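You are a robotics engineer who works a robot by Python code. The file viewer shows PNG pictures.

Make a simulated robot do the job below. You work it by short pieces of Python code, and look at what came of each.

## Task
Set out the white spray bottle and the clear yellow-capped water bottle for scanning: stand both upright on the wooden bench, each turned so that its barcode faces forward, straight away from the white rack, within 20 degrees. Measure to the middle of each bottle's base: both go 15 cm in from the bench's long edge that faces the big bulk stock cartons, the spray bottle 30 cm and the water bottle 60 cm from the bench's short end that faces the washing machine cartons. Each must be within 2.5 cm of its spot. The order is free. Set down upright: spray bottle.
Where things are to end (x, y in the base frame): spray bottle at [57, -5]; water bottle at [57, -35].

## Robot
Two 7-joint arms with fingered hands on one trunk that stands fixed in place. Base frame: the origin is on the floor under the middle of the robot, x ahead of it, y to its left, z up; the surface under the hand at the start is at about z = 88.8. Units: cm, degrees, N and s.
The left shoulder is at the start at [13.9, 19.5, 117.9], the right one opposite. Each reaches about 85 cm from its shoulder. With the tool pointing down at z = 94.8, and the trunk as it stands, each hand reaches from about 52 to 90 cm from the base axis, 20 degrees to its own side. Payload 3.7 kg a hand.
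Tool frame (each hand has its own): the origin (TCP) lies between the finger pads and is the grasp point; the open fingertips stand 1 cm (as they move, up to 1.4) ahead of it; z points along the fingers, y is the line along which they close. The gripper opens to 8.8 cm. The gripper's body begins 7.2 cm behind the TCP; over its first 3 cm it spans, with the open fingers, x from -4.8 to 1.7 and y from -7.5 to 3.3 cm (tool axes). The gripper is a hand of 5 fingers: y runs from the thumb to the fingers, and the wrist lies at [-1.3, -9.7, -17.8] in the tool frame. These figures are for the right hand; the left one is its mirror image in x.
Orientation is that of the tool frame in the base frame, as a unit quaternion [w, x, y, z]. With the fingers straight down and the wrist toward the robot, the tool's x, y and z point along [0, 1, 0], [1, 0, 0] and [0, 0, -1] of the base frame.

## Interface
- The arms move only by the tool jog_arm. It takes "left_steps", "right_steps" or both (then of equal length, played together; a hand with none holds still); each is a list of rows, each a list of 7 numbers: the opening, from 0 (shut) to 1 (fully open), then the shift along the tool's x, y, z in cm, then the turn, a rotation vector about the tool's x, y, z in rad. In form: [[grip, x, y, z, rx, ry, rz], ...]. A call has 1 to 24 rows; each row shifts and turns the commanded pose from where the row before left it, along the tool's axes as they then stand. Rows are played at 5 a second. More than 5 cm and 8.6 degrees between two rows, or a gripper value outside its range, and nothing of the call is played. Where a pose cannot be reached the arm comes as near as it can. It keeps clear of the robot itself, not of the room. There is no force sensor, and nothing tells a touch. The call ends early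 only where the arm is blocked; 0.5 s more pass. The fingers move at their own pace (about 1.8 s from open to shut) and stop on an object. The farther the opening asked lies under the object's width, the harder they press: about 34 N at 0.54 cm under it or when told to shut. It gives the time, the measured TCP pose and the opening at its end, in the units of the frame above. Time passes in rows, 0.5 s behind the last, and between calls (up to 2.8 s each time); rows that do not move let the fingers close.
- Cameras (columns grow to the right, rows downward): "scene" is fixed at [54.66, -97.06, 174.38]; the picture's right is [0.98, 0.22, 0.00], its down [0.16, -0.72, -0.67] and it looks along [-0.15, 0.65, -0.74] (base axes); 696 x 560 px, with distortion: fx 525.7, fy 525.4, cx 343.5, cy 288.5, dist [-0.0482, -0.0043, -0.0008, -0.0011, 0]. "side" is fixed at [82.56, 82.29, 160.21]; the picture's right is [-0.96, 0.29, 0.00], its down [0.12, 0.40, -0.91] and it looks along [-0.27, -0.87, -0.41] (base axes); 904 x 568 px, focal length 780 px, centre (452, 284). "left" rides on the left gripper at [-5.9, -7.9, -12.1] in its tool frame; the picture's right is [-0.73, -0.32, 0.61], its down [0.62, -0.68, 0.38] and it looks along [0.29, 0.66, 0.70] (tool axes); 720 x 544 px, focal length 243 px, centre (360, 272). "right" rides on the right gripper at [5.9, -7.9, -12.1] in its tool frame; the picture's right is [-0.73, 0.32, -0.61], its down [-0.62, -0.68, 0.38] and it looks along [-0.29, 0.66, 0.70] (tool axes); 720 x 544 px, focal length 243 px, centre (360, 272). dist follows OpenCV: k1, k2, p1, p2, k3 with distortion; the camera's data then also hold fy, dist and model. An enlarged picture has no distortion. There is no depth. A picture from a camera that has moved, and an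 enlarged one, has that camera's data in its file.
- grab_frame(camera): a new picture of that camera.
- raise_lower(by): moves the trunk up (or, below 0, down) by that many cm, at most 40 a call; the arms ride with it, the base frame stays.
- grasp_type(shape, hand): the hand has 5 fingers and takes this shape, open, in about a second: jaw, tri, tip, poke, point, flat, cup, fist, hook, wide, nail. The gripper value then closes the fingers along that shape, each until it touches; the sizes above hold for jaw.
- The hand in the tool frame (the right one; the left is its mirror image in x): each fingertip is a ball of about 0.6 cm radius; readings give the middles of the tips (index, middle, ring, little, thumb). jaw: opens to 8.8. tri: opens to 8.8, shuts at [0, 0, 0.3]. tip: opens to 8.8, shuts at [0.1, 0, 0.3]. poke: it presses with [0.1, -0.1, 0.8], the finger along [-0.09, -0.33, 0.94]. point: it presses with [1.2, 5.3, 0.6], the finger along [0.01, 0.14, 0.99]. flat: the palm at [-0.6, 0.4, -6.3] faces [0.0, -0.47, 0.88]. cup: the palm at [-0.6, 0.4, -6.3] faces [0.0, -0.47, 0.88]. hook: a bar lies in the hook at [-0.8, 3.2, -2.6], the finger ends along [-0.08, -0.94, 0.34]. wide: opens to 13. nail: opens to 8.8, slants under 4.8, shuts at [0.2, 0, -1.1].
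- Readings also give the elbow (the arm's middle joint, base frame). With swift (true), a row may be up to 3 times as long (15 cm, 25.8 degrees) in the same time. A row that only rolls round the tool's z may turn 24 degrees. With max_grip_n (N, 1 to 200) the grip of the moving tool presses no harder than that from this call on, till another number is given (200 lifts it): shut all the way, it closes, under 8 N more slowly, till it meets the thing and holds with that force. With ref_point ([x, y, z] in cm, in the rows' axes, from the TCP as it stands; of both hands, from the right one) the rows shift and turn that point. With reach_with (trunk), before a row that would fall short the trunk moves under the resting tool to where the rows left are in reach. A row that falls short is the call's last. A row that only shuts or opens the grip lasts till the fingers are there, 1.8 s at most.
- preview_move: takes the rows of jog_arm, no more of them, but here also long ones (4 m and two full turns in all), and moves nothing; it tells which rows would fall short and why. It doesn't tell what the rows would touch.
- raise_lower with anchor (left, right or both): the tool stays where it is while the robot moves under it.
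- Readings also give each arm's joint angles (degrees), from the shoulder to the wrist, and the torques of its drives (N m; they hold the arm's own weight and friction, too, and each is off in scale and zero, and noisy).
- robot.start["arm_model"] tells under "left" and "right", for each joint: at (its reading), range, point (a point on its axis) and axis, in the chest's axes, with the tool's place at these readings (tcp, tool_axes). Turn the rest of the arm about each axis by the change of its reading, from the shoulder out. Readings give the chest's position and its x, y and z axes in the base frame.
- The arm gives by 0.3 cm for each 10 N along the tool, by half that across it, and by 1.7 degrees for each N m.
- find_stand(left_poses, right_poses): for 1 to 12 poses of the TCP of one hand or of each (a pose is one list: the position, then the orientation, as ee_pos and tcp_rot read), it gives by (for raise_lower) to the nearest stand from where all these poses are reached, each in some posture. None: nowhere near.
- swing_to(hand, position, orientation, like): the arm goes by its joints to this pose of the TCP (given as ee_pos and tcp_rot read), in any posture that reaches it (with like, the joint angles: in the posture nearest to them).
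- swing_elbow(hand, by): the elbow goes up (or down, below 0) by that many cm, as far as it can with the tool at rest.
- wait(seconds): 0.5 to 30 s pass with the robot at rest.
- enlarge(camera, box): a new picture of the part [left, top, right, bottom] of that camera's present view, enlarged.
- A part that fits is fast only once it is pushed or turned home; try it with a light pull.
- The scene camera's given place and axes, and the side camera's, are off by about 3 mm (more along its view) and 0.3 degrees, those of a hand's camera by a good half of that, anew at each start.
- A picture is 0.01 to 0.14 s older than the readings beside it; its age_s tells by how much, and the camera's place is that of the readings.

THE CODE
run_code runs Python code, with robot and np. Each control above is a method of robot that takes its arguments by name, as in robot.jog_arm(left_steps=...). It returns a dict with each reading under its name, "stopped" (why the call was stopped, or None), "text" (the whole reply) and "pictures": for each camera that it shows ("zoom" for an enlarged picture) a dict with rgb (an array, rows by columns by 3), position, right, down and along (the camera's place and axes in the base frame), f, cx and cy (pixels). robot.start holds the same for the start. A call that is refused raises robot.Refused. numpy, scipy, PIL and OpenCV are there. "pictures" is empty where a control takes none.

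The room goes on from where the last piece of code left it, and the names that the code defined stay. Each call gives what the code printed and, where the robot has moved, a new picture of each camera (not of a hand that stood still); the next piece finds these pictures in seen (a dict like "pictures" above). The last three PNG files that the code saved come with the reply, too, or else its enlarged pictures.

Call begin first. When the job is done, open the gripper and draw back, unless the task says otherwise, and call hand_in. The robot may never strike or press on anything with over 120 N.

Request:
begin()

```text
The code runs in /workdir/runs/start0.
t: 0.0
left_ee_pos: [49.29, -6.92, 116.73]
left_tcp_rot: [0.0, 0.707, 0.707, 0.001]
left_finger_gap: 8.82
left_shape: jaw
left_fingertips: [[-0.51, 4.91, 0.22], [0.85, 4.96, 0.33], [2.33, 4.99, -0.05], [3.62, 4.83, -1.57], [0.04, -5.0, 0.04]]
left_joint angles: [117.0, 10.1, -67.9, 114.7, 70.3, -115.2, 94.7]
left_joint torques: [12.7, 0.59, 8.1, -1.66, -0.67, 0.05, -0.39]
left_elbow: [46.4, 22.74, 124.8]
right_ee_pos: [40.99, -40.27, 120.94]
right_tcp_rot: [-0.001, 0.706, 0.708, 0.0]
right_finger_gap: 8.75
right_shape: jaw
right_fingertips: [[0.5, 5.0, 0.19], [-0.91, 5.05, 0.35], [-2.32, 4.99, 0.02], [-3.62, 4.79, -1.65], [0.0, -5.0, 0.17]]
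right_joint angles: [23.9, 79.1, 49.1, 125.0, 92.6, -110.2, 28.3]
right_joint torques: [3.02, 13.58, 5.02, 0.68, -0.19, 0.58, -0.01]
right_elbow: [16.27, -52.59, 114.29]
trunk travel left (down, up): [-20.0, 21.5]
chest position: [12.12, 0.11, 118.57]
chest axes: [[0.954, 0.0004, -0.2998], [-0.0004, 1.0, 0.0], [0.2998, 0.0001, 0.954]]
at 0 s; pictures: scene, right, left, side
```

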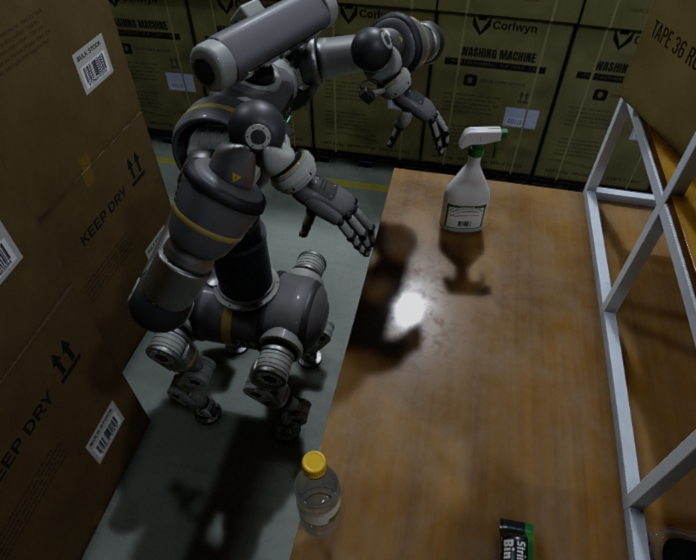

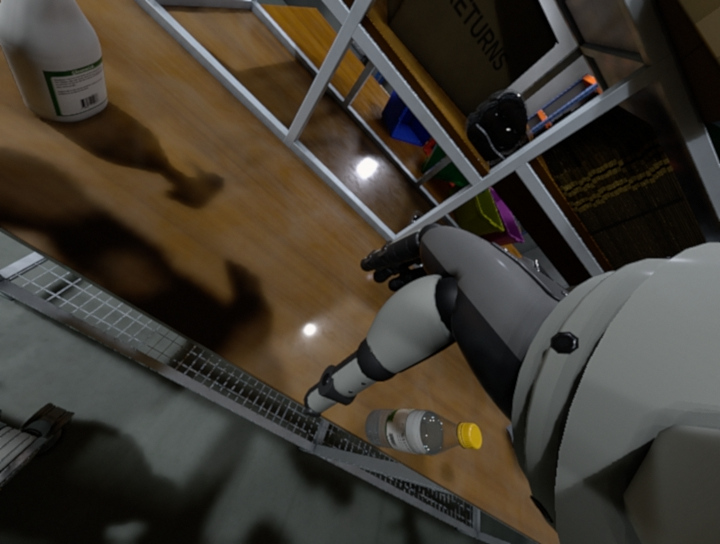

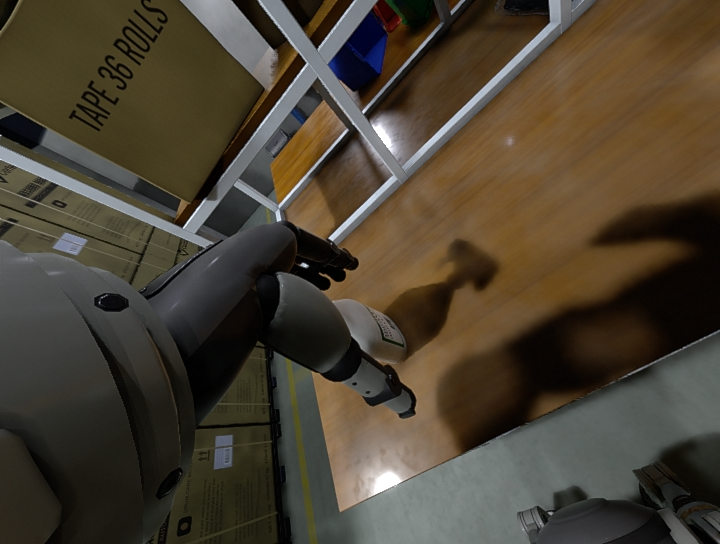

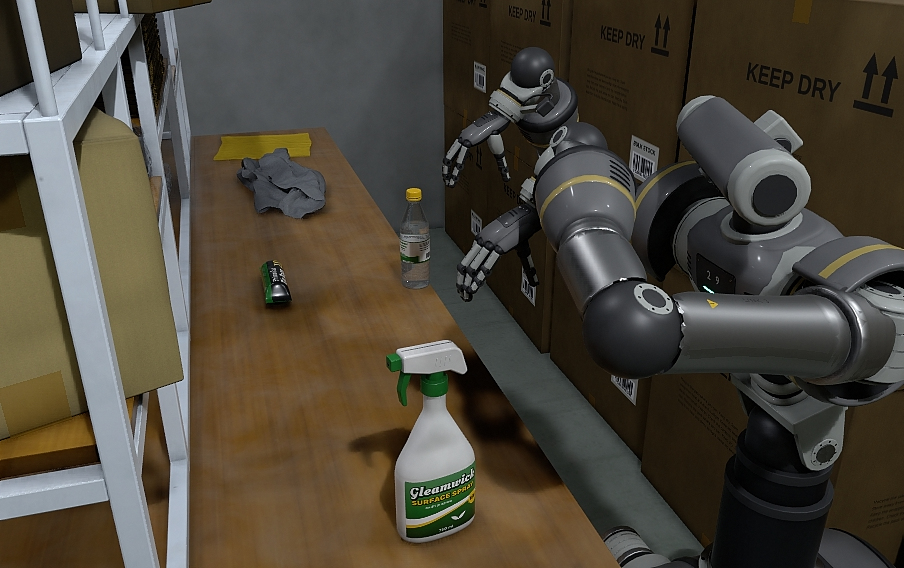

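```python
from PIL import Image
import cv2, json
print(robot.start.keys())
print(robot.start['arm_model'])
for k,v in robot.start['pictures'].items(): print(k,{a:b for a,b in v.items() if a!='rgb'})
a=robot.enlarge(camera='scene',box=[400,110,540,250])
b=robot.enlarge(camera='scene',box=[260,435,380,555])
c=robot.enlarge(camera='side',box=[355,175,475,295])
print(a['text'])
print({k:v for k,v in a['pictures']['zoom'].items() if k!='rgb'})
```

```text
dict_keys(['stopped', 'text', 't', 'left_ee_pos', 'left_tcp_rot', 'left_finger_gap', 'left_shape', 'left_fingertips', 'left_joint angles', 'left_joint torques', 'left_elbow', 'right_ee_pos', 'right_tcp_rot', 'right_finger_gap', 'right_shape', 'right_fingertips', 'right_joint angles', 'right_joint torques', 'right_elbow', 'trunk travel left (down, up)', 'chest position', 'chest axes', 'pictures', 'arm_model'])
{'left': {'at': [117.02, 10.14, -67.87, 114.68, 70.32, -115.17, 94.73], 'range': [[-66.0, 170.0], [-23.0, 147.0], [-147.0, 147.0], [2.0, 144.0], [-164.0, 164.0], [-115.0, 115.0], [-172.0, 172.0]], 'point': [[2.0, 12.5, 0.0], [2.0, 19.5, 0.0], [10.76, 21.26, 4.46], [31.11, 22.62, 16.11], [29.64, 13.09, 19.67], [21.5, -5.75, 23.54], [25.97, -5.75, 20.35]], 'axis': [[0.0, -1.0, 0.0], [-0.4543, 0.0, 0.8909], [-0.8769, -0.1761, -0.4472], [0.4799, -0.3708, -0.7951], [0.3896, 0.9021, -0.1855], [-0.5786, 0.0831, -0.8114], [-0.8142, -0.0004, 0.5805]], 'slides': [False, False, False, False, False, False, False], 'tcp': [36.09, -7.0, 9.5], 'tool_axes': [[0.0001, 1.0, 0.0007], [0.9537, -0.0003, 0.3009], [0.3009, 0.0007, -0.9537]]}, 'right': {'at': [23.91, 79.09, 49.1, 124.97, 92.61, -110.22, 28.31], 'range': [[-66.0, 170.0], [-23.0, 147.0], [-147.0, 147.0], [2.0, 144.0], [-164.0, 164.0], [-115.0, 115.0], [-172.0, 172.0]], 'point':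 [[2.0, -12.5, 0.0], [2.0, -19.5, 0.0], [2.77, -29.3, -1.73], [5.45, -52.61, -2.93], [8.11, -50.89, 6.85], [12.29, -41.58, 25.08], [16.76, -41.58, 21.88]], 'axis': [[0.0, -1.0, 0.0], [-0.9142, 0.0, -0.4053], [0.0767, -0.9819, -0.173], [-0.9515, -0.1239, 0.2814], [0.2001, 0.4455, 0.8726], [0.2766, -0.8801, 0.3859], [0.8129, 0.0001, -0.5824]], 'slides': [False, False, False, False, False, False, False], 'tcp': [26.85, -40.32, 11.0], 'tool_axes': [[-0.0004, 1.0, -0.0004], [0.9543, 0.0005, 0.2987], [0.2987, -0.0002, -0.9543]]}}
scene {'position': array([ 54.66, -97.06, 174.38]), 'right': array([0.9754, 0.2204, 0.    ]), 'down': array([ 0.1637, -0.7245, -0.6696]), 'along': array([-0.1476,  0.6531, -0.7428]), 'f': 525.7, 'cx': 343.5, 'cy': 288.5, 'fy': 525.4, 'dist': array([-0.0482, -0.0043, -0.0008, -0.0011,  0.    ]), 'model': 'radial', 'age_s': 0.047}
right {'position': array([ 32.98, -34.48, 132.96]), 'right': array([ 0.3248, -0.7258,  0.6063]), 'down': array([-0.682 , -0.6239, -0.3814]), 'along': array([ 0.6552, -0.2897, -0.6977]), 'f': 242.7, 'cx': 360.0, 'cy': 272.0, 'age_s': 0.027}
left {'position': array([ 41.28, -12.79, 128.83]), 'right': array([-0.3218, -0.725 , -0.609 ]), 'down': array([-0.6803,  0.6244, -0.3838]), 'along': array([ 0.6586,  0.2907, -0.6941]), 'f': 242.7, 'cx': 360.0, 'cy': 272.0, 'age_s': 0.028}
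side {'position': array([ 82.56,  82.29, 160.21]), 'right': array([-0.9566,  0.2915,  0.    ]), 'down': array([ 0.1209,  0.3967, -0.91  ]), 'along': array([-0.2653, -0.8704, -0.4147]), 'f': 780.3, 'cx': 452.0, 'cy': 284.0, 'age_s': 0.043}
3.95 times; it has an f, cx and cy of its own
{'position': array([ 54.66, -97.06, 174.38]), 'right': array([0.9754, 0.2204, 0.    ]), 'down': array([ 0.1637, -0.7245, -0.6696]), 'along': array([-0.1476,  0.6531, -0.7428]), 'f': 2075.0, 'cx': -157.0, 'cy': 714.0, 'age_s': 0.047}
at 0 s; pictures: 002_zoom.png, 003_zoom.png, 004_zoom.png
```

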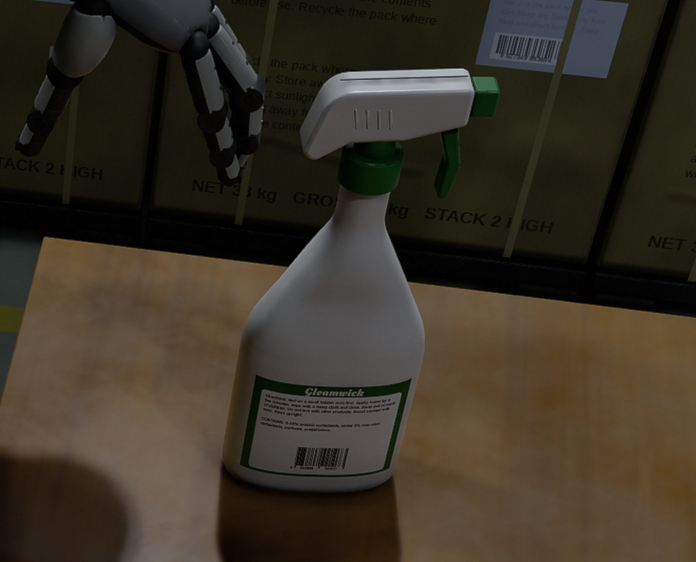

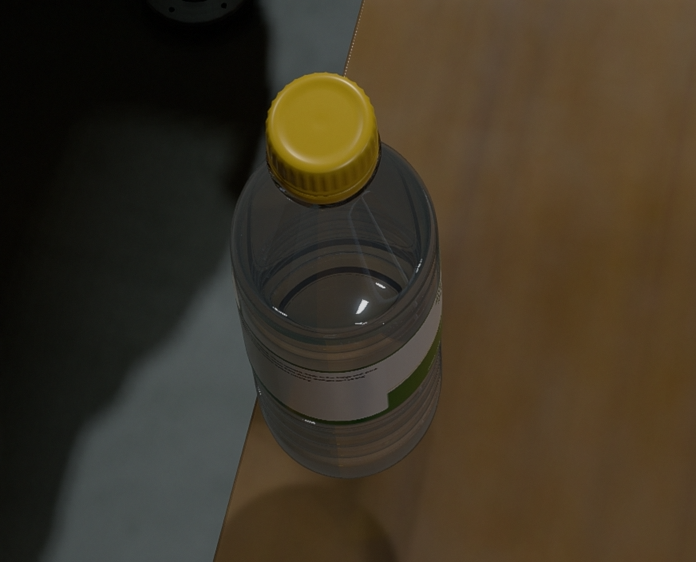

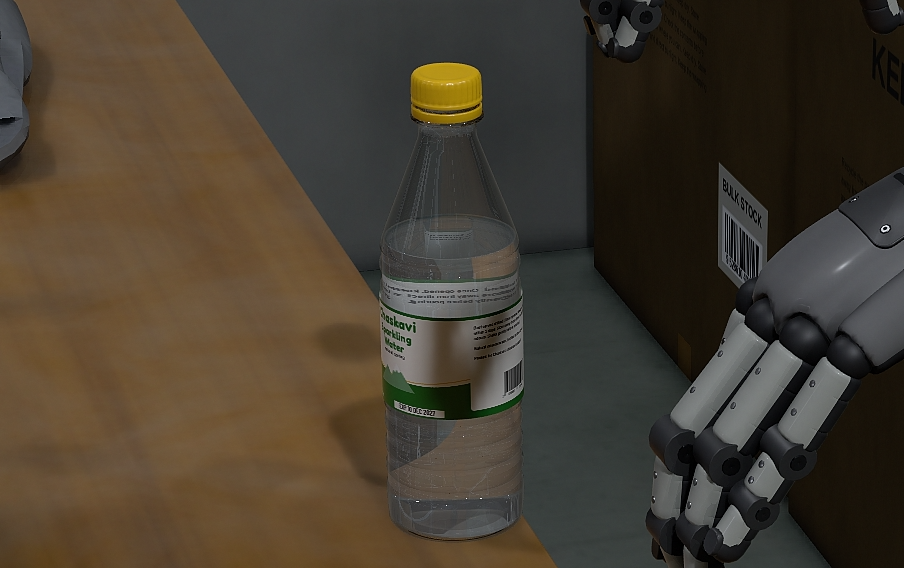

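```python
from scipy.spatial.transform import Rotation as Rot
np.set_printoptions(precision=2,suppress=True,linewidth=150)
def ray(p,u,v):
    x=(u-p['cx'])/p['f']; y=(v-p['cy'])/p.get('fy',p['f'])
    if 'dist' in p and p['dist'] is not None:
        pt=cv2.undistortPoints(np.array([[[x,y]]],float),np.eye(3),np.array(p['dist'],float))
        x,y=pt[0,0]
    d=np.array(p['along'])+x*np.array(p['right'])+y*np.array(p['down'])
    return np.array(p['position'],float),d/np.linalg.norm(d)
def onz(p,u,v,z):
    o,d=ray(p,u,v); return o+d*(z-o[2])/d[2]
def tri(*obs):
    A=np.zeros((3,3));b=np.zeros(3);L=[]
    for p,u,v in obs:
        o,d=ray(p,u,v);M=np.eye(3)-np.outer(d,d);A+=M;b+=M@o;L.append((M,o))
    X=np.linalg.solve(A,b)
    return X,[round(float(np.linalg.norm(M@(X-o))),2) for M,o in L]
def proj(p,X):
    r=np.array(X,float)-np.array(p['position']); z=r@p['along']; x=r@p['right']/z; y=r@p['down']/z
    if 'dist' in p and p['dist'] is not None:
        k1,k2,p1,p2,k3=p['dist']; r2=x*x+y*y; s=1+k1*r2+k2*r2*r2+k3*r2**3
        x,y=x*s+2*p1*x*y+p2*(r2+2*x*x), y*s+p1*(r2+2*y*y)+2*p2*x*y
    return np.array([p['cx']+p['f']*x,p['cy']+p.get('fy',p['f'])*y])
P0=robot.start['pictures']
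za,zb,zc=a['pictures']['zoom'],b['pictures']['zoom'],c['pictures']['zoom']
Z=88.8
print('corner',onz(za,44,237,Z),onz(P0['left'],340,512,Z),tri((za,44,237),(P0['left'],340,512)))
print('short edge',onz(za,695,314,Z),onz(P0['scene'],585,191,Z))
print('long edge',onz(zb,363,0,Z),onz(zb,215,560,Z),onz(P0['side'],326,129,Z),onz(P0['side'],618,566,Z))
print('rack',onz(P0['scene'],585,195,Z),onz(P0['scene'],626,555,Z),onz(P0['side'],189,560,Z),onz(P0['side'],191,200,Z))
print('cap top',tri((zb,322,118),(zc,446,72)))
d=robot.enlarge(camera='side',box=[330,325,550,555]); zd=d['pictures']['zoom']
e=robot.enlarge(camera='right',box=[350,385,500,480]); ze=e['pictures']['zoom']
f=robot.enlarge(camera='right',box=[0,0,160,130]); zf=f['pictures']['zoom']
```

```text
corner [41.47 25.16 88.8 ] [41.76 25.07 88.8 ] (array([41.65, 24.51, 89.32]), [0.12, 0.12])
short edge [85.53 26.11 88.8 ] [92.94 26.64 88.8 ]
long edge [ 41.82 -56.44  88.8 ] [ 41.94 -76.74  88.8 ] [  41.4  -221.83   88.8 ] [41.73 18.42 88.8 ]
rack [92.79 24.84 88.8 ] [ 92.23 -66.1   88.8 ] [92.24  1.98 88.8 ] [  91.95 -145.56   88.8 ]
cap top (array([ 44.62, -70.25, 110.23]), [0.17, 0.17])
at 0 s; pictures: 005_zoom.png, 006_zoom.png, 007_zoom.png
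```

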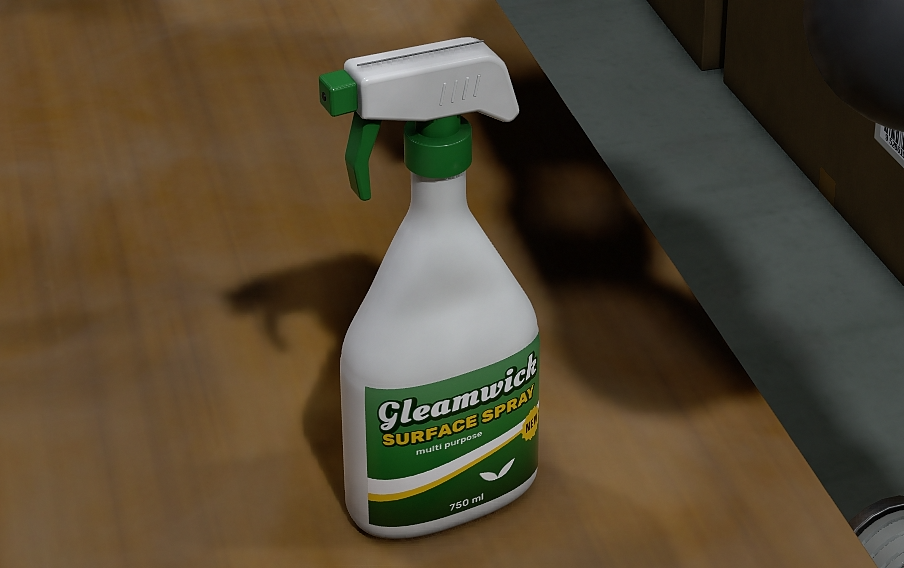

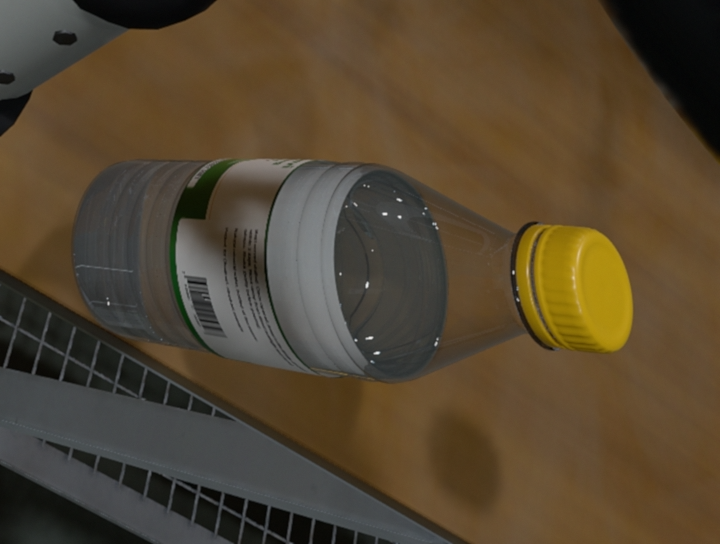

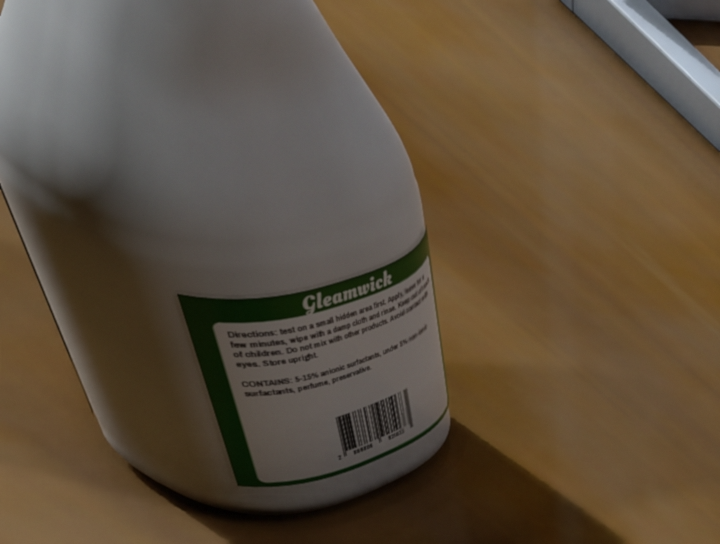

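```python
print('nozzle top front', tri((za,487,79),(zd,331,75)))
print('seam front', tri((za,470,76),(zd,358,65)))
print('seam back', tri((za,335,81),(zd,483,41)))
print('trigger tip', tri((za,441,196),(zd,365,198)))
print('tail', tri((za,310,157),(zd,513,119)))
print('neck center', tri((za,362,205),(zd,439,195)))
print('collar', tri((za,370,167),(zd,438,147)))
print('barcode spray', tri((za,321,458),(zf,374,422)))
print('label corners', tri((za,256,376),(zf,178,294)), tri((za,240,465),(zf,237,486)), tri((za,411,379),(zf,428,231)))
# water
print('water cap', tri((zb,322,118),(zc,446,72),(ze,603,287)))
print('water barcode', tri((zc,513,378),(ze,205,306)))
def onplane(p,u,v,pt,n):
    o,d=ray(p,u,v); return o+d*((np.array(pt)-o)@n)/(d@n)
W=np.array([44.6,-70.25,100])
n=W-zc['position'];n[2]=0;n/=np.linalg.norm(n)
for nm,(u1,v1,u2,v2) in dict(cap=(411,90,482,90),neck=(417,130,477,130),sh=(381,255,520,255),lab=(381,350,523,350),bot=(389,510,523,510)).items():
    A=onplane(zc,u1,v1,W,n);B=onplane(zc,u2,v2,W,n);print(nm,(A+B)/2,np.linalg.norm(A-B))
```

```text
nozzle top front (array([ 66.31,   5.74, 115.72]), [0.21, 0.21])
seam front (array([ 65.19,   5.54, 115.93]), [0.01, 0.01])
seam back (array([ 58.51,   4.18, 115.47]), [0.17, 0.17])
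trigger tip (array([ 65.15,   5.56, 108.58]), [0.1, 0.1])
tail (array([ 57.51,   4.32, 110.86]), [0.33, 0.33])
neck center (array([ 61.17,   5.04, 107.7 ]), [0.03, 0.03])
collar (array([ 61.13,   4.79, 110.29]), [0.03, 0.03])
barcode spray (array([61.63,  1.08, 92.38]), [0.26, 0.26])
label corners (array([57.  ,  1.06, 97.83]), [0.21, 0.21]) (array([57.01,  1.12, 90.95]), [0.23, 0.23]) (array([65.77,  2.68, 97.66]), [0.39, 0.39])
water cap (array([ 44.7 , -70.24, 110.32]), [0.12, 0.25, 0.16])
water barcode (array([ 42.28, -68.38,  96.26]), [0.26, 0.26])
cap [ 44.46 -70.21 109.44] 3.147497506627922
neck [ 44.47 -70.22 107.57] 2.672390198633775
sh [ 44.43 -70.21 101.64] 6.28394854113746
lab [ 44.45 -70.21  97.01] 6.493422974982902
bot [ 44.43 -70.21  88.96] 6.248980376506143
at 0 s; pictures: none, as the robot has not moved
```

```python
print('cartons floor', onz(P0['scene'],148,420,0), onz(P0['scene'],85,555,0), onz(P0['side'],548,352,0), onz(P0['side'],642,470,0),'washers',onz(P0['scene'],385,170,0))
S=dict(robot.start)
def upd(r):
    global S
    S.update({k:v for k,v in r.items() if k!='pictures'}); return r
def q2R(q): return Rot.from_quat([q[1],q[2],q[3],q[0]])
def R2q(R): q=R.as_quat(); return [float(q[3]),float(q[0]),float(q[1]),float(q[2])]
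def pose(h): return np.array(S[h+'_ee_pos'],float),q2R(S[h+'_tcp_rot'])
def Rdown(yaw):
    a=np.radians(yaw); y=np.array([np.cos(a),np.sin(a),0]); z=np.array([0,0,-1.]); x=np.cross(y,z)
    return Rot.from_matrix(np.c_[x,y,z])
def mkrows(p,R,wps,g,step=3.0,ang=6.0):
    rows=[]
    for (p1,R1) in wps:
        p1=np.array(p1,float); R1=R if R1 is None else R1
        rv=(R.inv()*R1).as_rotvec()
        n=max(1,int(np.ceil(max(np.linalg.norm(p1-p)/step,np.degrees(np.linalg.norm(rv))/ang))))
        dp=(p1-p)/n
        for i in range(n):
            rows.append([float(g)]+[float(x) for x in R.inv().apply(dp)]+[float(x) for x in rv/n])
            R=R*Rot.from_rotvec(rv/n)
        p=p1
    return rows
def show(h):
    p,R=pose(h); M=R.as_matrix()
    print(h,'t',S['t'],'pos',p,'x',M[:,0],'y',M[:,1],'z',M[:,2],'gap',S[h+'_finger_gap'],'\n  q',S[h+'_joint angles'],'elbow',S[h+'_elbow'],'tau',S[h+'_joint torques'],'stopped',S['stopped'])
def go(h,wps,g,step=3.0,ang=6.0,**kw):
    p,R=pose(h); rows=mkrows(p,R,wps,g,step,ang)
    for i in range(0,len(rows),24):
        r=upd(robot.jog_arm(**{h+'_steps':rows[i:i+24]},**kw))
        if r['stopped']: print('STOPPED',r['stopped']); break
    show(h); return r
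def prev(h,wps,g=1,step=30,ang=45):
    p,R=pose(h); rows=mkrows(p,R,wps,g,step,ang)
    r=robot.preview_move(**{h+'_steps':rows}); print(r['text']); return r
prev('left',[([45,-7,123],None),([41,20,123],None),([38,40,120],None)])
for poses in ([[61.1,4.9,114]+R2q(Rdown(101)),[61.1,4.9,123]+R2q(Rdown(101)),[57,-5,114]+R2q(Rdown(0)),[57,-5,123]+R2q(Rdown(0))],
              [[44.6,-70.2,109]+R2q(Rdown(-39)),[44.6,-70.2,117]+R2q(Rdown(-39)),[57,-35,109]+R2q(Rdown(0))]):
    print(robot.find_stand(right_poses=poses)['text'])
```

```text
cartons floor [-35.62 -23.04   0.  ] [-33.86 -70.84   0.  ] [ -38.23 -177.15    0.  ] [-36.51 -96.5    0.  ] washers [ 23.01 148.95   0.  ]
every row is in reach
left fingertips at the last pose, as now bent (base frame): [[42.9, 39.4, 119.8], [43.0, 40.8, 119.7], [43.0, 42.2, 120.0], [42.8, 43.5, 121.6], [33.0, 39.9, 119.9]]
by: None
by: 0.0
at 0 s; pictures: scene, side
```

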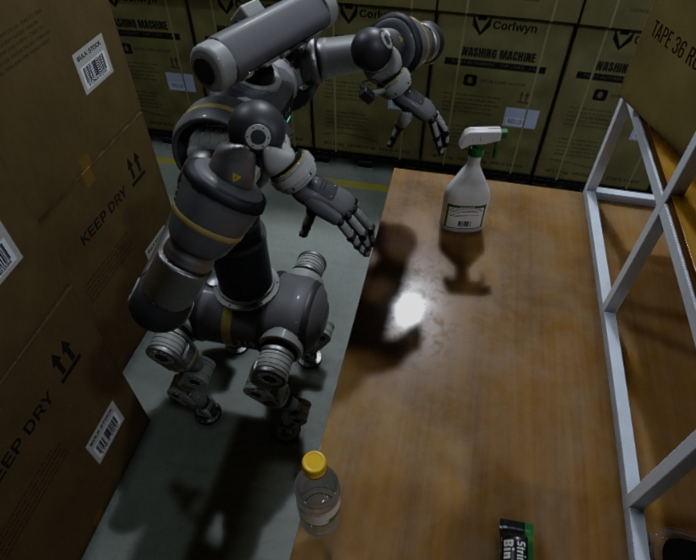

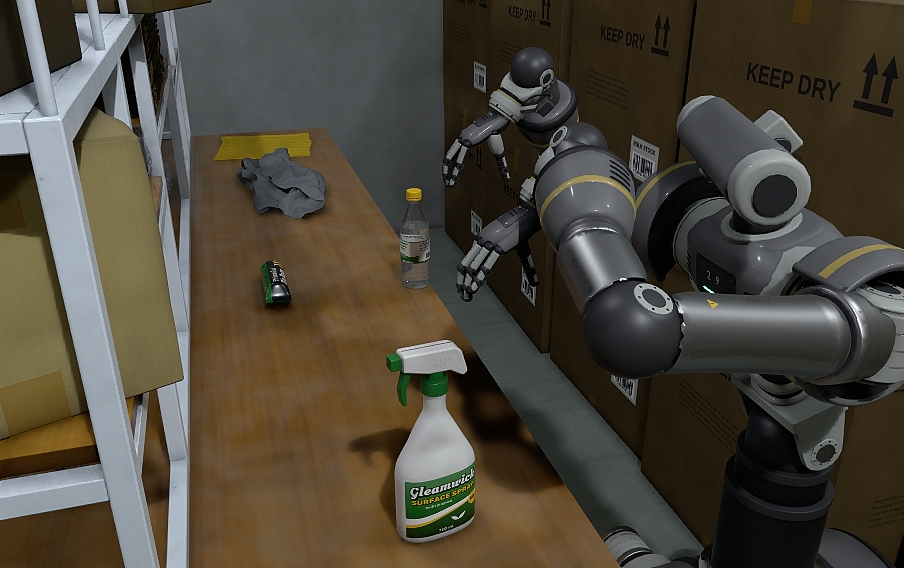

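```python
def fs(h,poses):
    try:
        r=robot.find_stand(**{h+'_poses':[list(map(float,p))+R2q(R) for p,R in poses]}); return r['by']
    except robot.Refused as e: return str(e)
for h in ('right','left'):
  for p,y in [([61.1,4.9,114],101),([61.1,4.9,118],101),([61.1,4.9,123],101),([57,-5,114],0),([57,-5,118],0),([57,-5,123],0),([61.1,4.9,114],-79),([57,-5,114],180)]:
    print(h,p,y,fs(h,[(p,Rdown(y))]))
def Rside(h,yaw,pitch=0):
    a=np.radians(yaw);b=np.radians(pitch)
    z=np.array([np.cos(a)*np.cos(b),np.sin(a)*np.cos(b),-np.sin(b)])
    up=np.array([np.cos(a)*np.sin(b),np.sin(a)*np.sin(b),np.cos(b)])
    x=up if h=='right' else -up
    return Rot.from_matrix(np.c_[x,np.cross(z,x),z])
for h in ('right','left'):
  for p in ([61.1,4.9,100],[57,-5,100]):
    print(h,p,[(y,fs(h,[(p,Rside(h,y))])) for y in (-135,-90,-45,11,45,101,135)])
```

```text
right [61.1, 4.9, 114] 101 -10.0
right [61.1, 4.9, 118] 101 -10.0
right [61.1, 4.9, 123] 101 -10.0
right [57, -5, 114] 0 -20.0
right [57, -5, 118] 0 20.0
right [57, -5, 123] 0 0.0
right [61.1, 4.9, 114] -79 None
right [57, -5, 114] 180 0.0
left [61.1, 4.9, 114] 101 0.0
left [61.1, 4.9, 118] 101 0.0
left [61.1, 4.9, 123] 101 None
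left [57, -5, 114] 0 0.0
left [57, -5, 118] 0 0.0
left [57, -5, 123] 0 0.0
left [61.1, 4.9, 114] -79 0.0
left [57, -5, 114] 180 -10.0
right [61.1, 4.9, 100] [(-135, None), (-90, None), (-45, None), (11, 0.0), (45, 0.0), (101, 0.0), (135, -10.0)]
right [57, -5, 100] [(-135, None), (-90, None), (-45, None), (11, 0.0), (45, 0.0), (101, 0.0), (135, -10.0)]
left [61.1, 4.9, 100] [(-135, -10.0), (-90, 0.0), (-45, 0.0), (11, 0.0), (45, None), (101, None), (135, None)]
left [57, -5, 100] [(-135, -10.0), (-90, 0.0), (-45, 0.0), (11, 0.0), (45, None), (101, None), (135, None)]
at 0 s; pictures: scene, side
```

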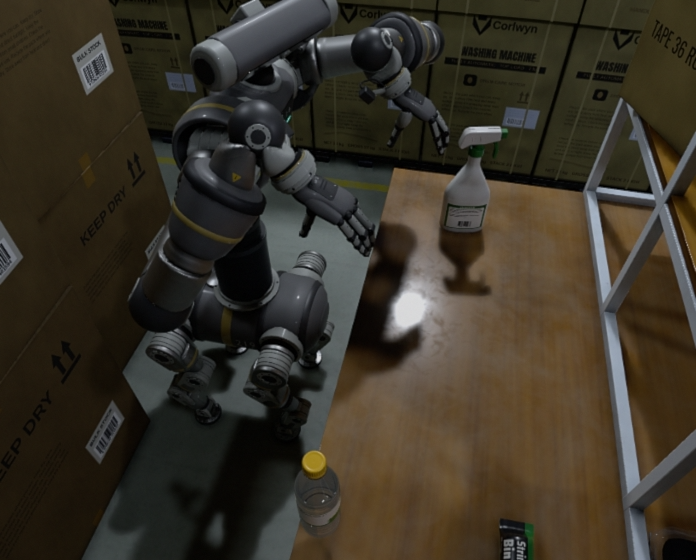

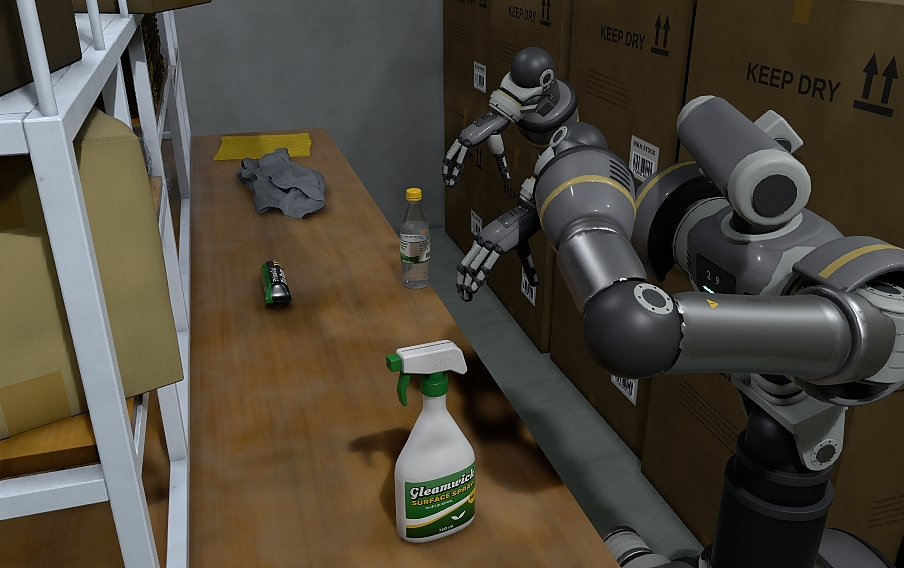

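```python
from scipy.optimize import least_squares
AM=robot.start['arm_model']
def fk(h,q,chest=None):
    m=AM[h]; Rm=np.eye(3); t=np.zeros(3); pts=[]
    for i in range(7):
        p=np.array(m['point'][i]);ax=np.array(m['axis'][i]);ax=ax/np.linalg.norm(ax)
        pts.append(Rm@p+t)
        Ri=Rot.from_rotvec(ax*np.radians(q[i]-m['at'][i])).as_matrix()
        t=Rm@(p-Ri@p)+t; Rm=Rm@Ri
    C=np.array(S['chest axes']).T; c0=np.array(S['chest position']) if chest is None else chest
    return C@(Rm@np.array(m['tcp'])+t)+c0, C@Rm@np.array(m['tool_axes']).T, [C@p+c0 for p in pts]
def ik(h,p,R,q0,w=0.02,chest=None):
    rg=np.array(AM[h]['range']);mid=rg.mean(1);half=(rg[:,1]-rg[:,0])/2
    def res(q):
        P,M,_=fk(h,q,chest)
        return np.r_[P-p,30*Rot.from_matrix(M@R.as_matrix().T).as_rotvec(),w*10*((q-mid)/half)**4]
    r=least_squares(res,np.clip(q0,rg[:,0]+.5,rg[:,1]-.5),bounds=(rg[:,0],rg[:,1]),max_nfev=60)
    return r.x,np.linalg.norm(r.fun[:6]),np.min(np.minimum(r.x-rg[:,0],rg[:,1]-r.x))
print(fk('left',S['left_joint angles'])[0])
for pitch in (0,20,40,60):
    q=np.array(S['left_joint angles'])
    for p,y in [([53,3.3,114],11),([61.1,4.9,114],11),([59,0,117],-40),([57,-5,114],-90),([57,5,114],-90)]:
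        q,e,mg=ik('left',np.array(p),Rside('left',y,pitch),q)
        print(pitch,p,y,np.round(q),round(e,2),round(mg),'elbow',fk('left',q)[2][3])
```

```text
[ 49.38  -6.88 116.78]
0 [53, 3.3, 114] 11 [  40.  -16.  -51.  119.  -94. -102.  124.] 0.0 7 elbow [27.58  8.3  89.6 ]
0 [61.1, 4.9, 114] 11 [  48.  -13.  -43.  109.  -83. -100.  131.] 0.0 10 elbow [32.38 10.31 91.64]
0 [59, 0, 117] -40 [ 46.   3. -38. 136. -29. -80. 117.] 0.0 8 elbow [32.17 19.38 89.91]
0 [57, -5, 114] -90 [ 48.  21. -28. 126.  45. -46.  92.] 0.0 18 elbow [32.34 30.15 92.09]
0 [57, 5, 114] -90 [ 41.  33. -15. 127.  68. -43.  79.] 0.0 17 elbow [28.15 37.28 93.38]
20 [53, 3.3, 114] 11 [  46.  -23.  -46.  119.  -89. -114.  104.] 0.0 0 elbow [29.88  4.61 92.67]
20 [61.1, 4.9, 114] 11 [  54.  -19.  -37.  109.  -77. -110.  112.] 0.0 4 elbow [34.2   6.9  94.57]
20 [59, 0, 117] -40 [  56.   -4.  -34.  134.  -22. -103.   98.] 0.0 10 elbow [36.45 15.39 93.56]
20 [57, -5, 114] -90 [ 65.  29. -38. 127.  46. -61.  96.] 0.0 17 elbow [37.74 34.04 99.37]
20 [57, 5, 114] -90 [ 59.  46. -28. 128.  65. -52.  86.] 0.0 16 elbow [ 31.95  42.63 101.68]
40 [53, 3.3, 114] 11 [ 145.    8. -108.   95.   87. -115.  172.] 14.57 0 elbow [ 40.91  21.25 137.74]
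40 [61.1, 4.9, 114] 11 [ 133.   11. -104.   90.   69. -115.  172.] 9.62 0 elbow [ 44.26  23.31 131.7 ]
40 [59, 0, 117] -40 [ 123.   28.  -87.  126.   49. -102.  160.] 0.0 12 elbow [ 43.63  32.63 126.36]
40 [57, -5, 114] -90 [ 94.  37. -62. 124.  55. -65. 104.] 0.0 20 elbow [ 41.79  37.47 112.82]
40 [57, 5, 114] -90 [ 89.  54. -55. 127.  68. -58.  90.] 0.0 17 elbow [ 34.95  45.11 112.62]
60 [53, 3.3, 114] 11 [ 170.  -12. -139.   99.  130.  -83.  172.] 3.84 0 elbow [ 30.85  10.73 145.44]
60 [61.1, 4.9, 114] 11 [ 166.  -12. -145.   93.  125.  -78.  172.] 0.01 0 elbow [ 32.9   10.96 144.15]
60 [59, 0, 117] -40 [140.  22. -99. 114.  74. -94. 149.] 0.0 21 elbow [ 41.26  29.48 134.62]
60 [57, -5, 114] -90 [116.  33. -80. 119.  66. -72. 101.] 0.0 25 elbow [ 43.23  35.03 123.04]
60 [57, 5, 114] -90 [113.  50. -75. 124.  72. -69.  89.] 0.0 20 elbow [ 37.54  43.17 120.89]
at 0 s; pictures: none, as the robot has not moved
```

```python
wps=[([47,-5,121],None),([47,0,122],Rside('left',-90)),([50,0,122],Rside('left',-40)),([52,3.1,120],Rside('left',11)),([52,3.1,114],None),([61.1,4.9,114],None),([61.1,4.9,117],None),([57,-5,117],Rside('left',-90)),([57,-5,114],None),([57,5,114],None)]
r=prev('left',wps)
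q=np.array(S['left_joint angles']);Rl=pose('left')[1]
for p,R in wps:
    Rl=R if R is not None else Rl
    q,e,mg=ik('left',np.array(p),Rl,q); print(p,np.round(q),round(e,2),round(mg),fk('left',q)[2][3],fk('left',q)[2][5])
```

```text
left hand would fall short: row 4, 5, 6, 7, 8, 9, 10, 11, 12, 13 (row 4: joint 4 at its end (1 is at the shoulder); short by 1.3 cm and 23.0 degrees; another posture of the arm reaches the last pose; with reach_with the robot looks for a place from which the rows are in reach)
left fingertips at the last pose, as now bent (base frame): [[61.9, 4.7, 114.5], [62.0, 4.6, 113.1], [62.0, 4.9, 111.7], [61.8, 6.5, 110.4], [52.0, 4.8, 114.0]]
[47, -5, 121] [146.  18. -87. 116.  93. -93.  98.] 0.0 22 [ 39.38  27.02 138.43] [ 37.29  -3.77 138.77]
[47, 0, 122] [ 54.  30. -19. 144.  52. -59. 108.] 1.8 0 [33.79 35.33 96.1 ] [ 39.39  17.97 120.99]
[50, 0, 122] [ 52.  -9. -46. 144. -40. -99. 107.] 2.79 0 [34.28 12.4  92.39] [ 31.83   1.49 121.15]
[52, 3.1, 120] [  49.  -19.  -51.  121.  -94. -107.  113.] 0.0 4 [31.77  6.44 92.91] [ 36.4   -9.8  118.74]
[52, 3.1, 114] [  38.  -16.  -52.  120.  -96. -102.  123.] 0.0 7 [26.94  8.05 89.41] [ 36.4   -9.8  112.74]
[61.1, 4.9, 114] [  48.  -13.  -43.  109.  -83. -100.  131.] 0.0 10 [32.38 10.31 91.64] [ 45.5   -8.   112.74]
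[61.1, 4.9, 117] [  53.  -14.  -42.  109.  -82. -101.  126.] 0.0 9 [34.17  9.77 93.19] [ 45.5   -8.   115.74]
[57, -5, 117] [ 52.  20. -28. 127.  45. -50.  95.] 0.0 17 [34.36 29.8  93.5 ] [ 47.31  12.78 115.74]
[57, -5, 114] [ 48.  21. -28. 126.  45. -46.  92.] 0.0 18 [32.34 30.15 92.08] [ 47.31  12.78 112.74]
[57, 5, 114] [ 41.  33. -15. 127.  68. -43.  79.] 0.0 17 [28.15 37.28 93.38] [ 47.31  22.78 112.74]
at 0 s; pictures: scene, side
```

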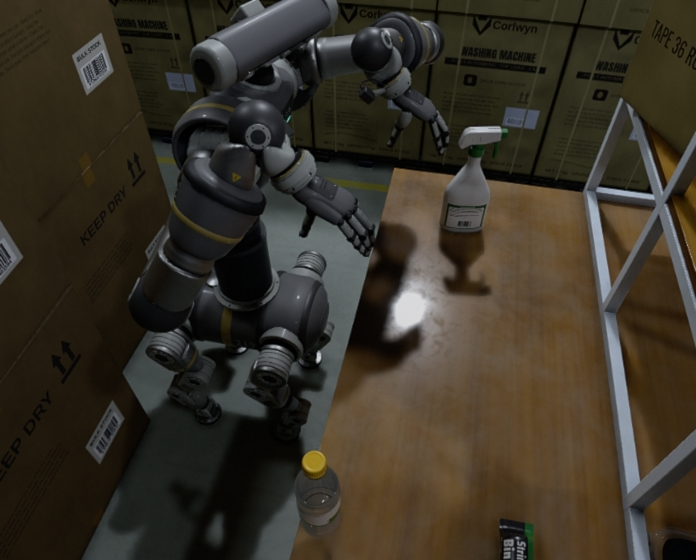

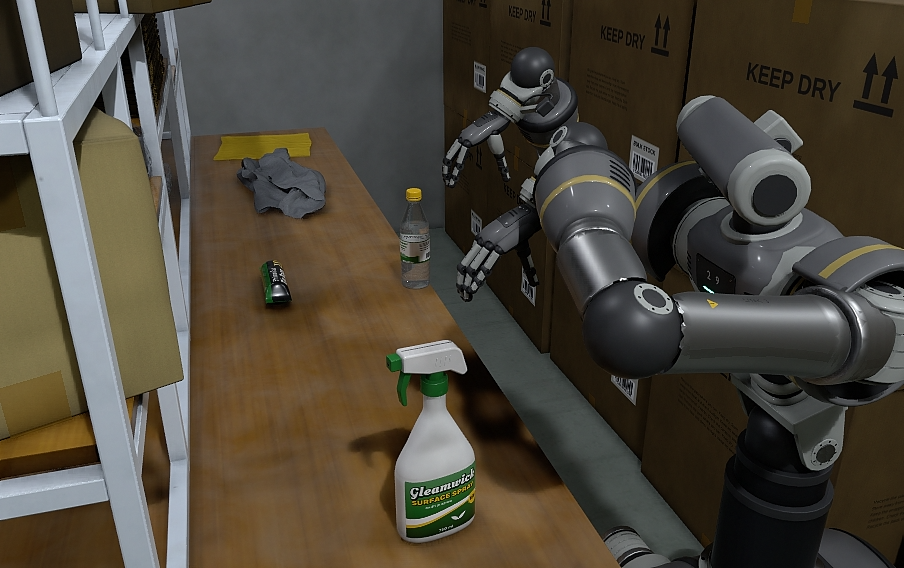

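```python
wps=[([49,-7,124],None),([54,-10,126],Rside('left',-90)),([59,-3,126],Rside('left',-40)),([58,3,125],Rside('left',11)),([53,3.3,121],None),([53,3.3,114],None),([61.1,4.9,114],None),([61.1,4.9,117],None),([60,0,117],Rside('left',-40)),([57,-5,117],Rside('left',-90)),([57,-5,114],None),([57,5,114],None)]
r=prev('left',wps)
q=np.array(S['left_joint angles']);Rl=pose('left')[1]
for p,R in wps:
    Rl=R if R is not None else Rl
    q,e,mg=ik('left',np.array(p),Rl,q); print(p,np.round(q),round(e,2),round(mg),fk('left',q)[2][3],fk('left',q)[2][5])
```

```text
every row is in reach
left fingertips at the last pose, as now bent (base frame): [[61.9, 4.7, 114.5], [62.0, 4.6, 113.1], [62.0, 4.9, 111.7], [61.8, 6.5, 110.4], [52.0, 4.8, 114.0]]
[49, -7, 124] [147.  14. -86. 107.  94. -93.  93.] 0.0 22 [ 39.26  24.99 139.2 ] [ 39.29  -5.77 141.77]
[54, -10, 126] [ 69.  13. -34. 129.  37. -63. 112.] 0.0 15 [41.37 25.64 99.75] [ 44.31   7.78 124.74]
[59, -3, 126] [ 66.  -3. -39. 131. -24. -96. 116.] 0.0 13 [40.3  15.81 97.68] [ 39.15   1.01 124.74]
[58, 3, 125] [  64.  -19.  -43.  111.  -83. -108.  114.] 0.0 4 [37.75  6.83 98.22] [ 42.4   -9.9  123.74]
[53, 3.3, 121] [  52.  -19.  -50.  120.  -92. -107.  113.] 0.0 4 [33.02  6.53 93.79] [ 37.4   -9.6  119.74]
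[53, 3.3, 114] [  40.  -16.  -51.  119.  -94. -102.  124.] 0.0 7 [27.58  8.3  89.6 ] [ 37.4   -9.6  112.74]
[61.1, 4.9, 114] [  48.  -13.  -43.  109.  -83. -100.  131.] 0.0 10 [32.38 10.31 91.64] [ 45.5   -8.   112.74]
[61.1, 4.9, 117] [  53.  -14.  -42.  109.  -82. -101.  126.] 0.0 9 [34.17  9.77 93.19] [ 45.5   -8.   115.74]
[60, 0, 117] [ 47.   3. -37. 134. -28. -79. 118.] 0.0 10 [32.61 19.6  90.2 ] [ 40.15   4.   115.74]
[57, -5, 117] [ 52.  20. -28. 127.  45. -50.  95.] 0.0 17 [34.36 29.8  93.5 ] [ 47.31  12.78 115.74]
[57, -5, 114] [ 48.  21. -28. 126.  45. -46.  92.] 0.0 18 [32.34 30.15 92.08] [ 47.31  12.78 112.74]
[57, 5, 114] [ 41.  33. -15. 127.  68. -43.  79.] 0.0 17 [28.15 37.28 93.38] [ 47.31  22.78 112.74]
at 0 s; pictures: scene, side
```

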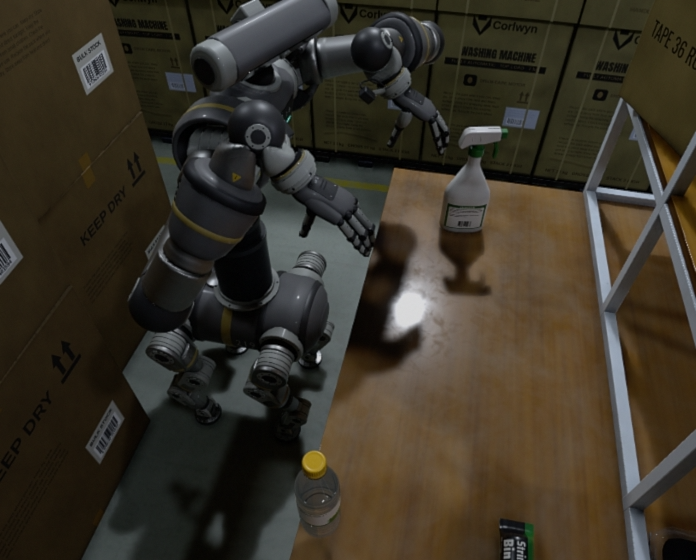

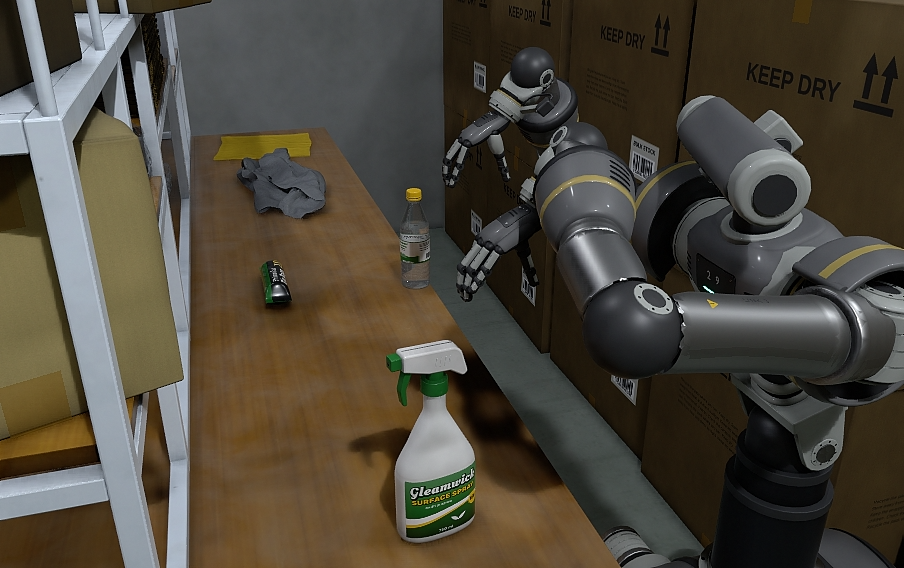

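```python
r=go('left',wps[:2],1)
if not r['stopped']: r=go('left',wps[2:4],1)
print(S['chest position'])
```

```text
left t 4.3 pos [ 54.07 -10.15 125.98] x [ 0. -0. -1.] y [ 1. -0.  0.] z [-0. -1. -0.] gap 8.82 
  q [84.3, 28.5, -50.8, 128.3, 33.9, -50.1, 133.5] elbow [42.57, 33.6, 107.87] tau [12.56, -0.11, 7.19, 0.39, -0.75, 0.58, -0.41] stopped None
left t 8.4 pos [ 57.83   3.16 125.01] x [-0.01  0.   -1.  ] y [-0.19  0.98  0.  ] z [ 0.98  0.19 -0.01] gap 8.82 
  q [68.6, -14.3, -46.9, 111.0, -78.5, -115.4, 114.6] elbow [39.74, 9.27, 99.76] tau [11.23, -4.4, 3.84, 2.77, -0.41, 0.71, -0.38] stopped None
[12.1, 0.12, 118.58]
at 8 s; pictures: scene, left, side
```

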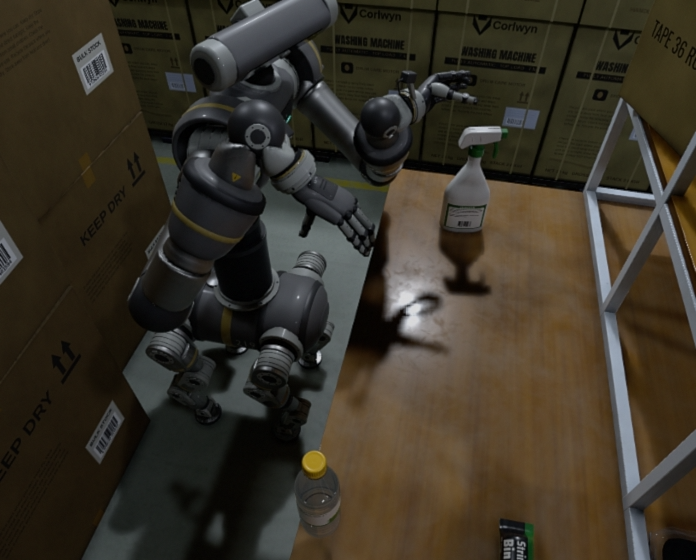

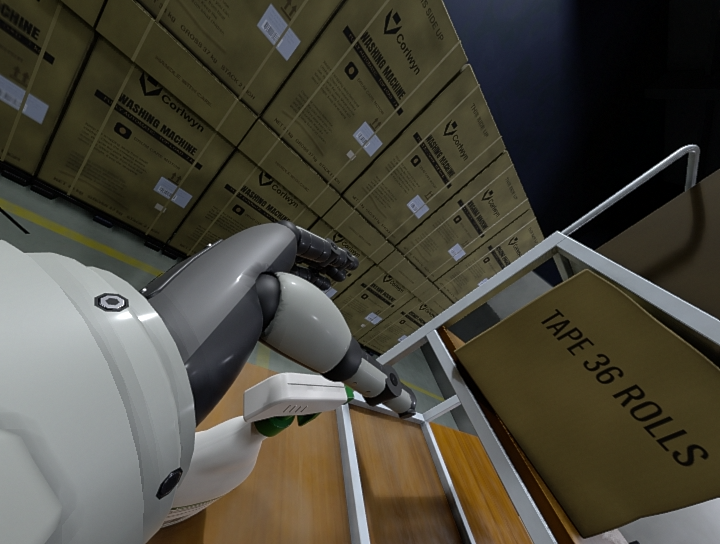

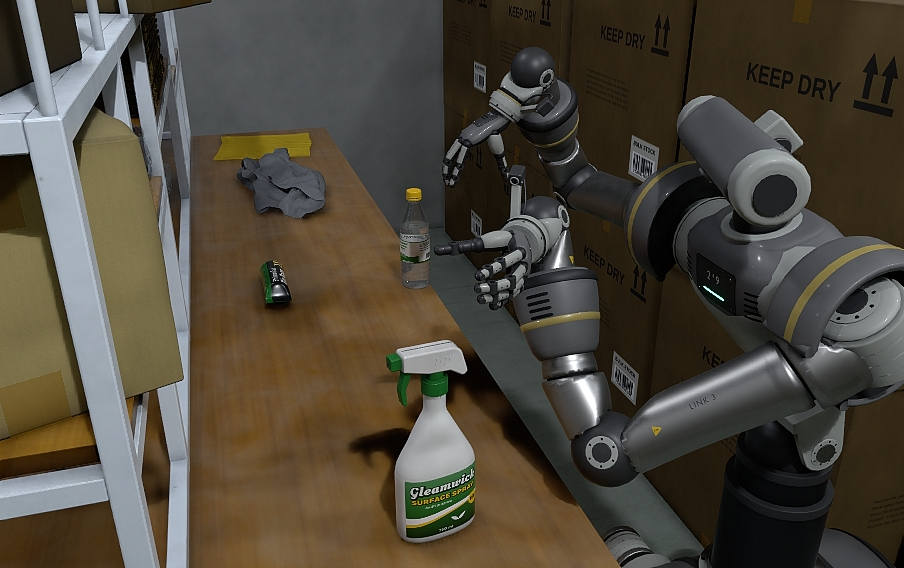

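```python
RS=Rside('left',11)
r=go('left',[([53.5,3.4,121],RS),([53.5,3.4,118],RS)],1,step=2)
if not r['stopped'] and S['left_elbow'][0]<37: r=go('left',[([53.5,3.4,114.2],RS)],1,step=2)
z1=robot.enlarge(camera='side',box=[360,290,540,430])['pictures']['zoom']
z2=robot.enlarge(camera='scene',box=[410,90,530,190])['pictures']['zoom']
```

```text
left t 9.9 pos [ 53.56   3.26 117.91] x [ 0.   -0.01 -1.  ] y [-0.19  0.98 -0.01] z [0.98 0.19 0.  ] gap 8.82 
  q [55.0, -11.5, -54.3, 118.7, -86.7, -115.3, 118.5] elbow [34.8, 10.25, 93.58] tau [9.65, -6.1, 3.63, 2.68, -0.45, 0.67, -0.39] stopped None
left t 10.6 pos [ 53.43   3.51 114.34] x [ 0.  0. -1.] y [-0.19  0.98  0.  ] z [0.98 0.19 0.  ] gap 8.82 
  q [50.2, -8.4, -56.3, 118.5, -86.7, -114.6, 124.0] elbow [33.09, 12.31, 91.41] tau [8.92, -5.62, 3.56, 3.36, -0.52, 0.64, -0.41] stopped None
at 11 s; pictures: scene, left, side, 066_zoom.png, 067_zoom.png
```

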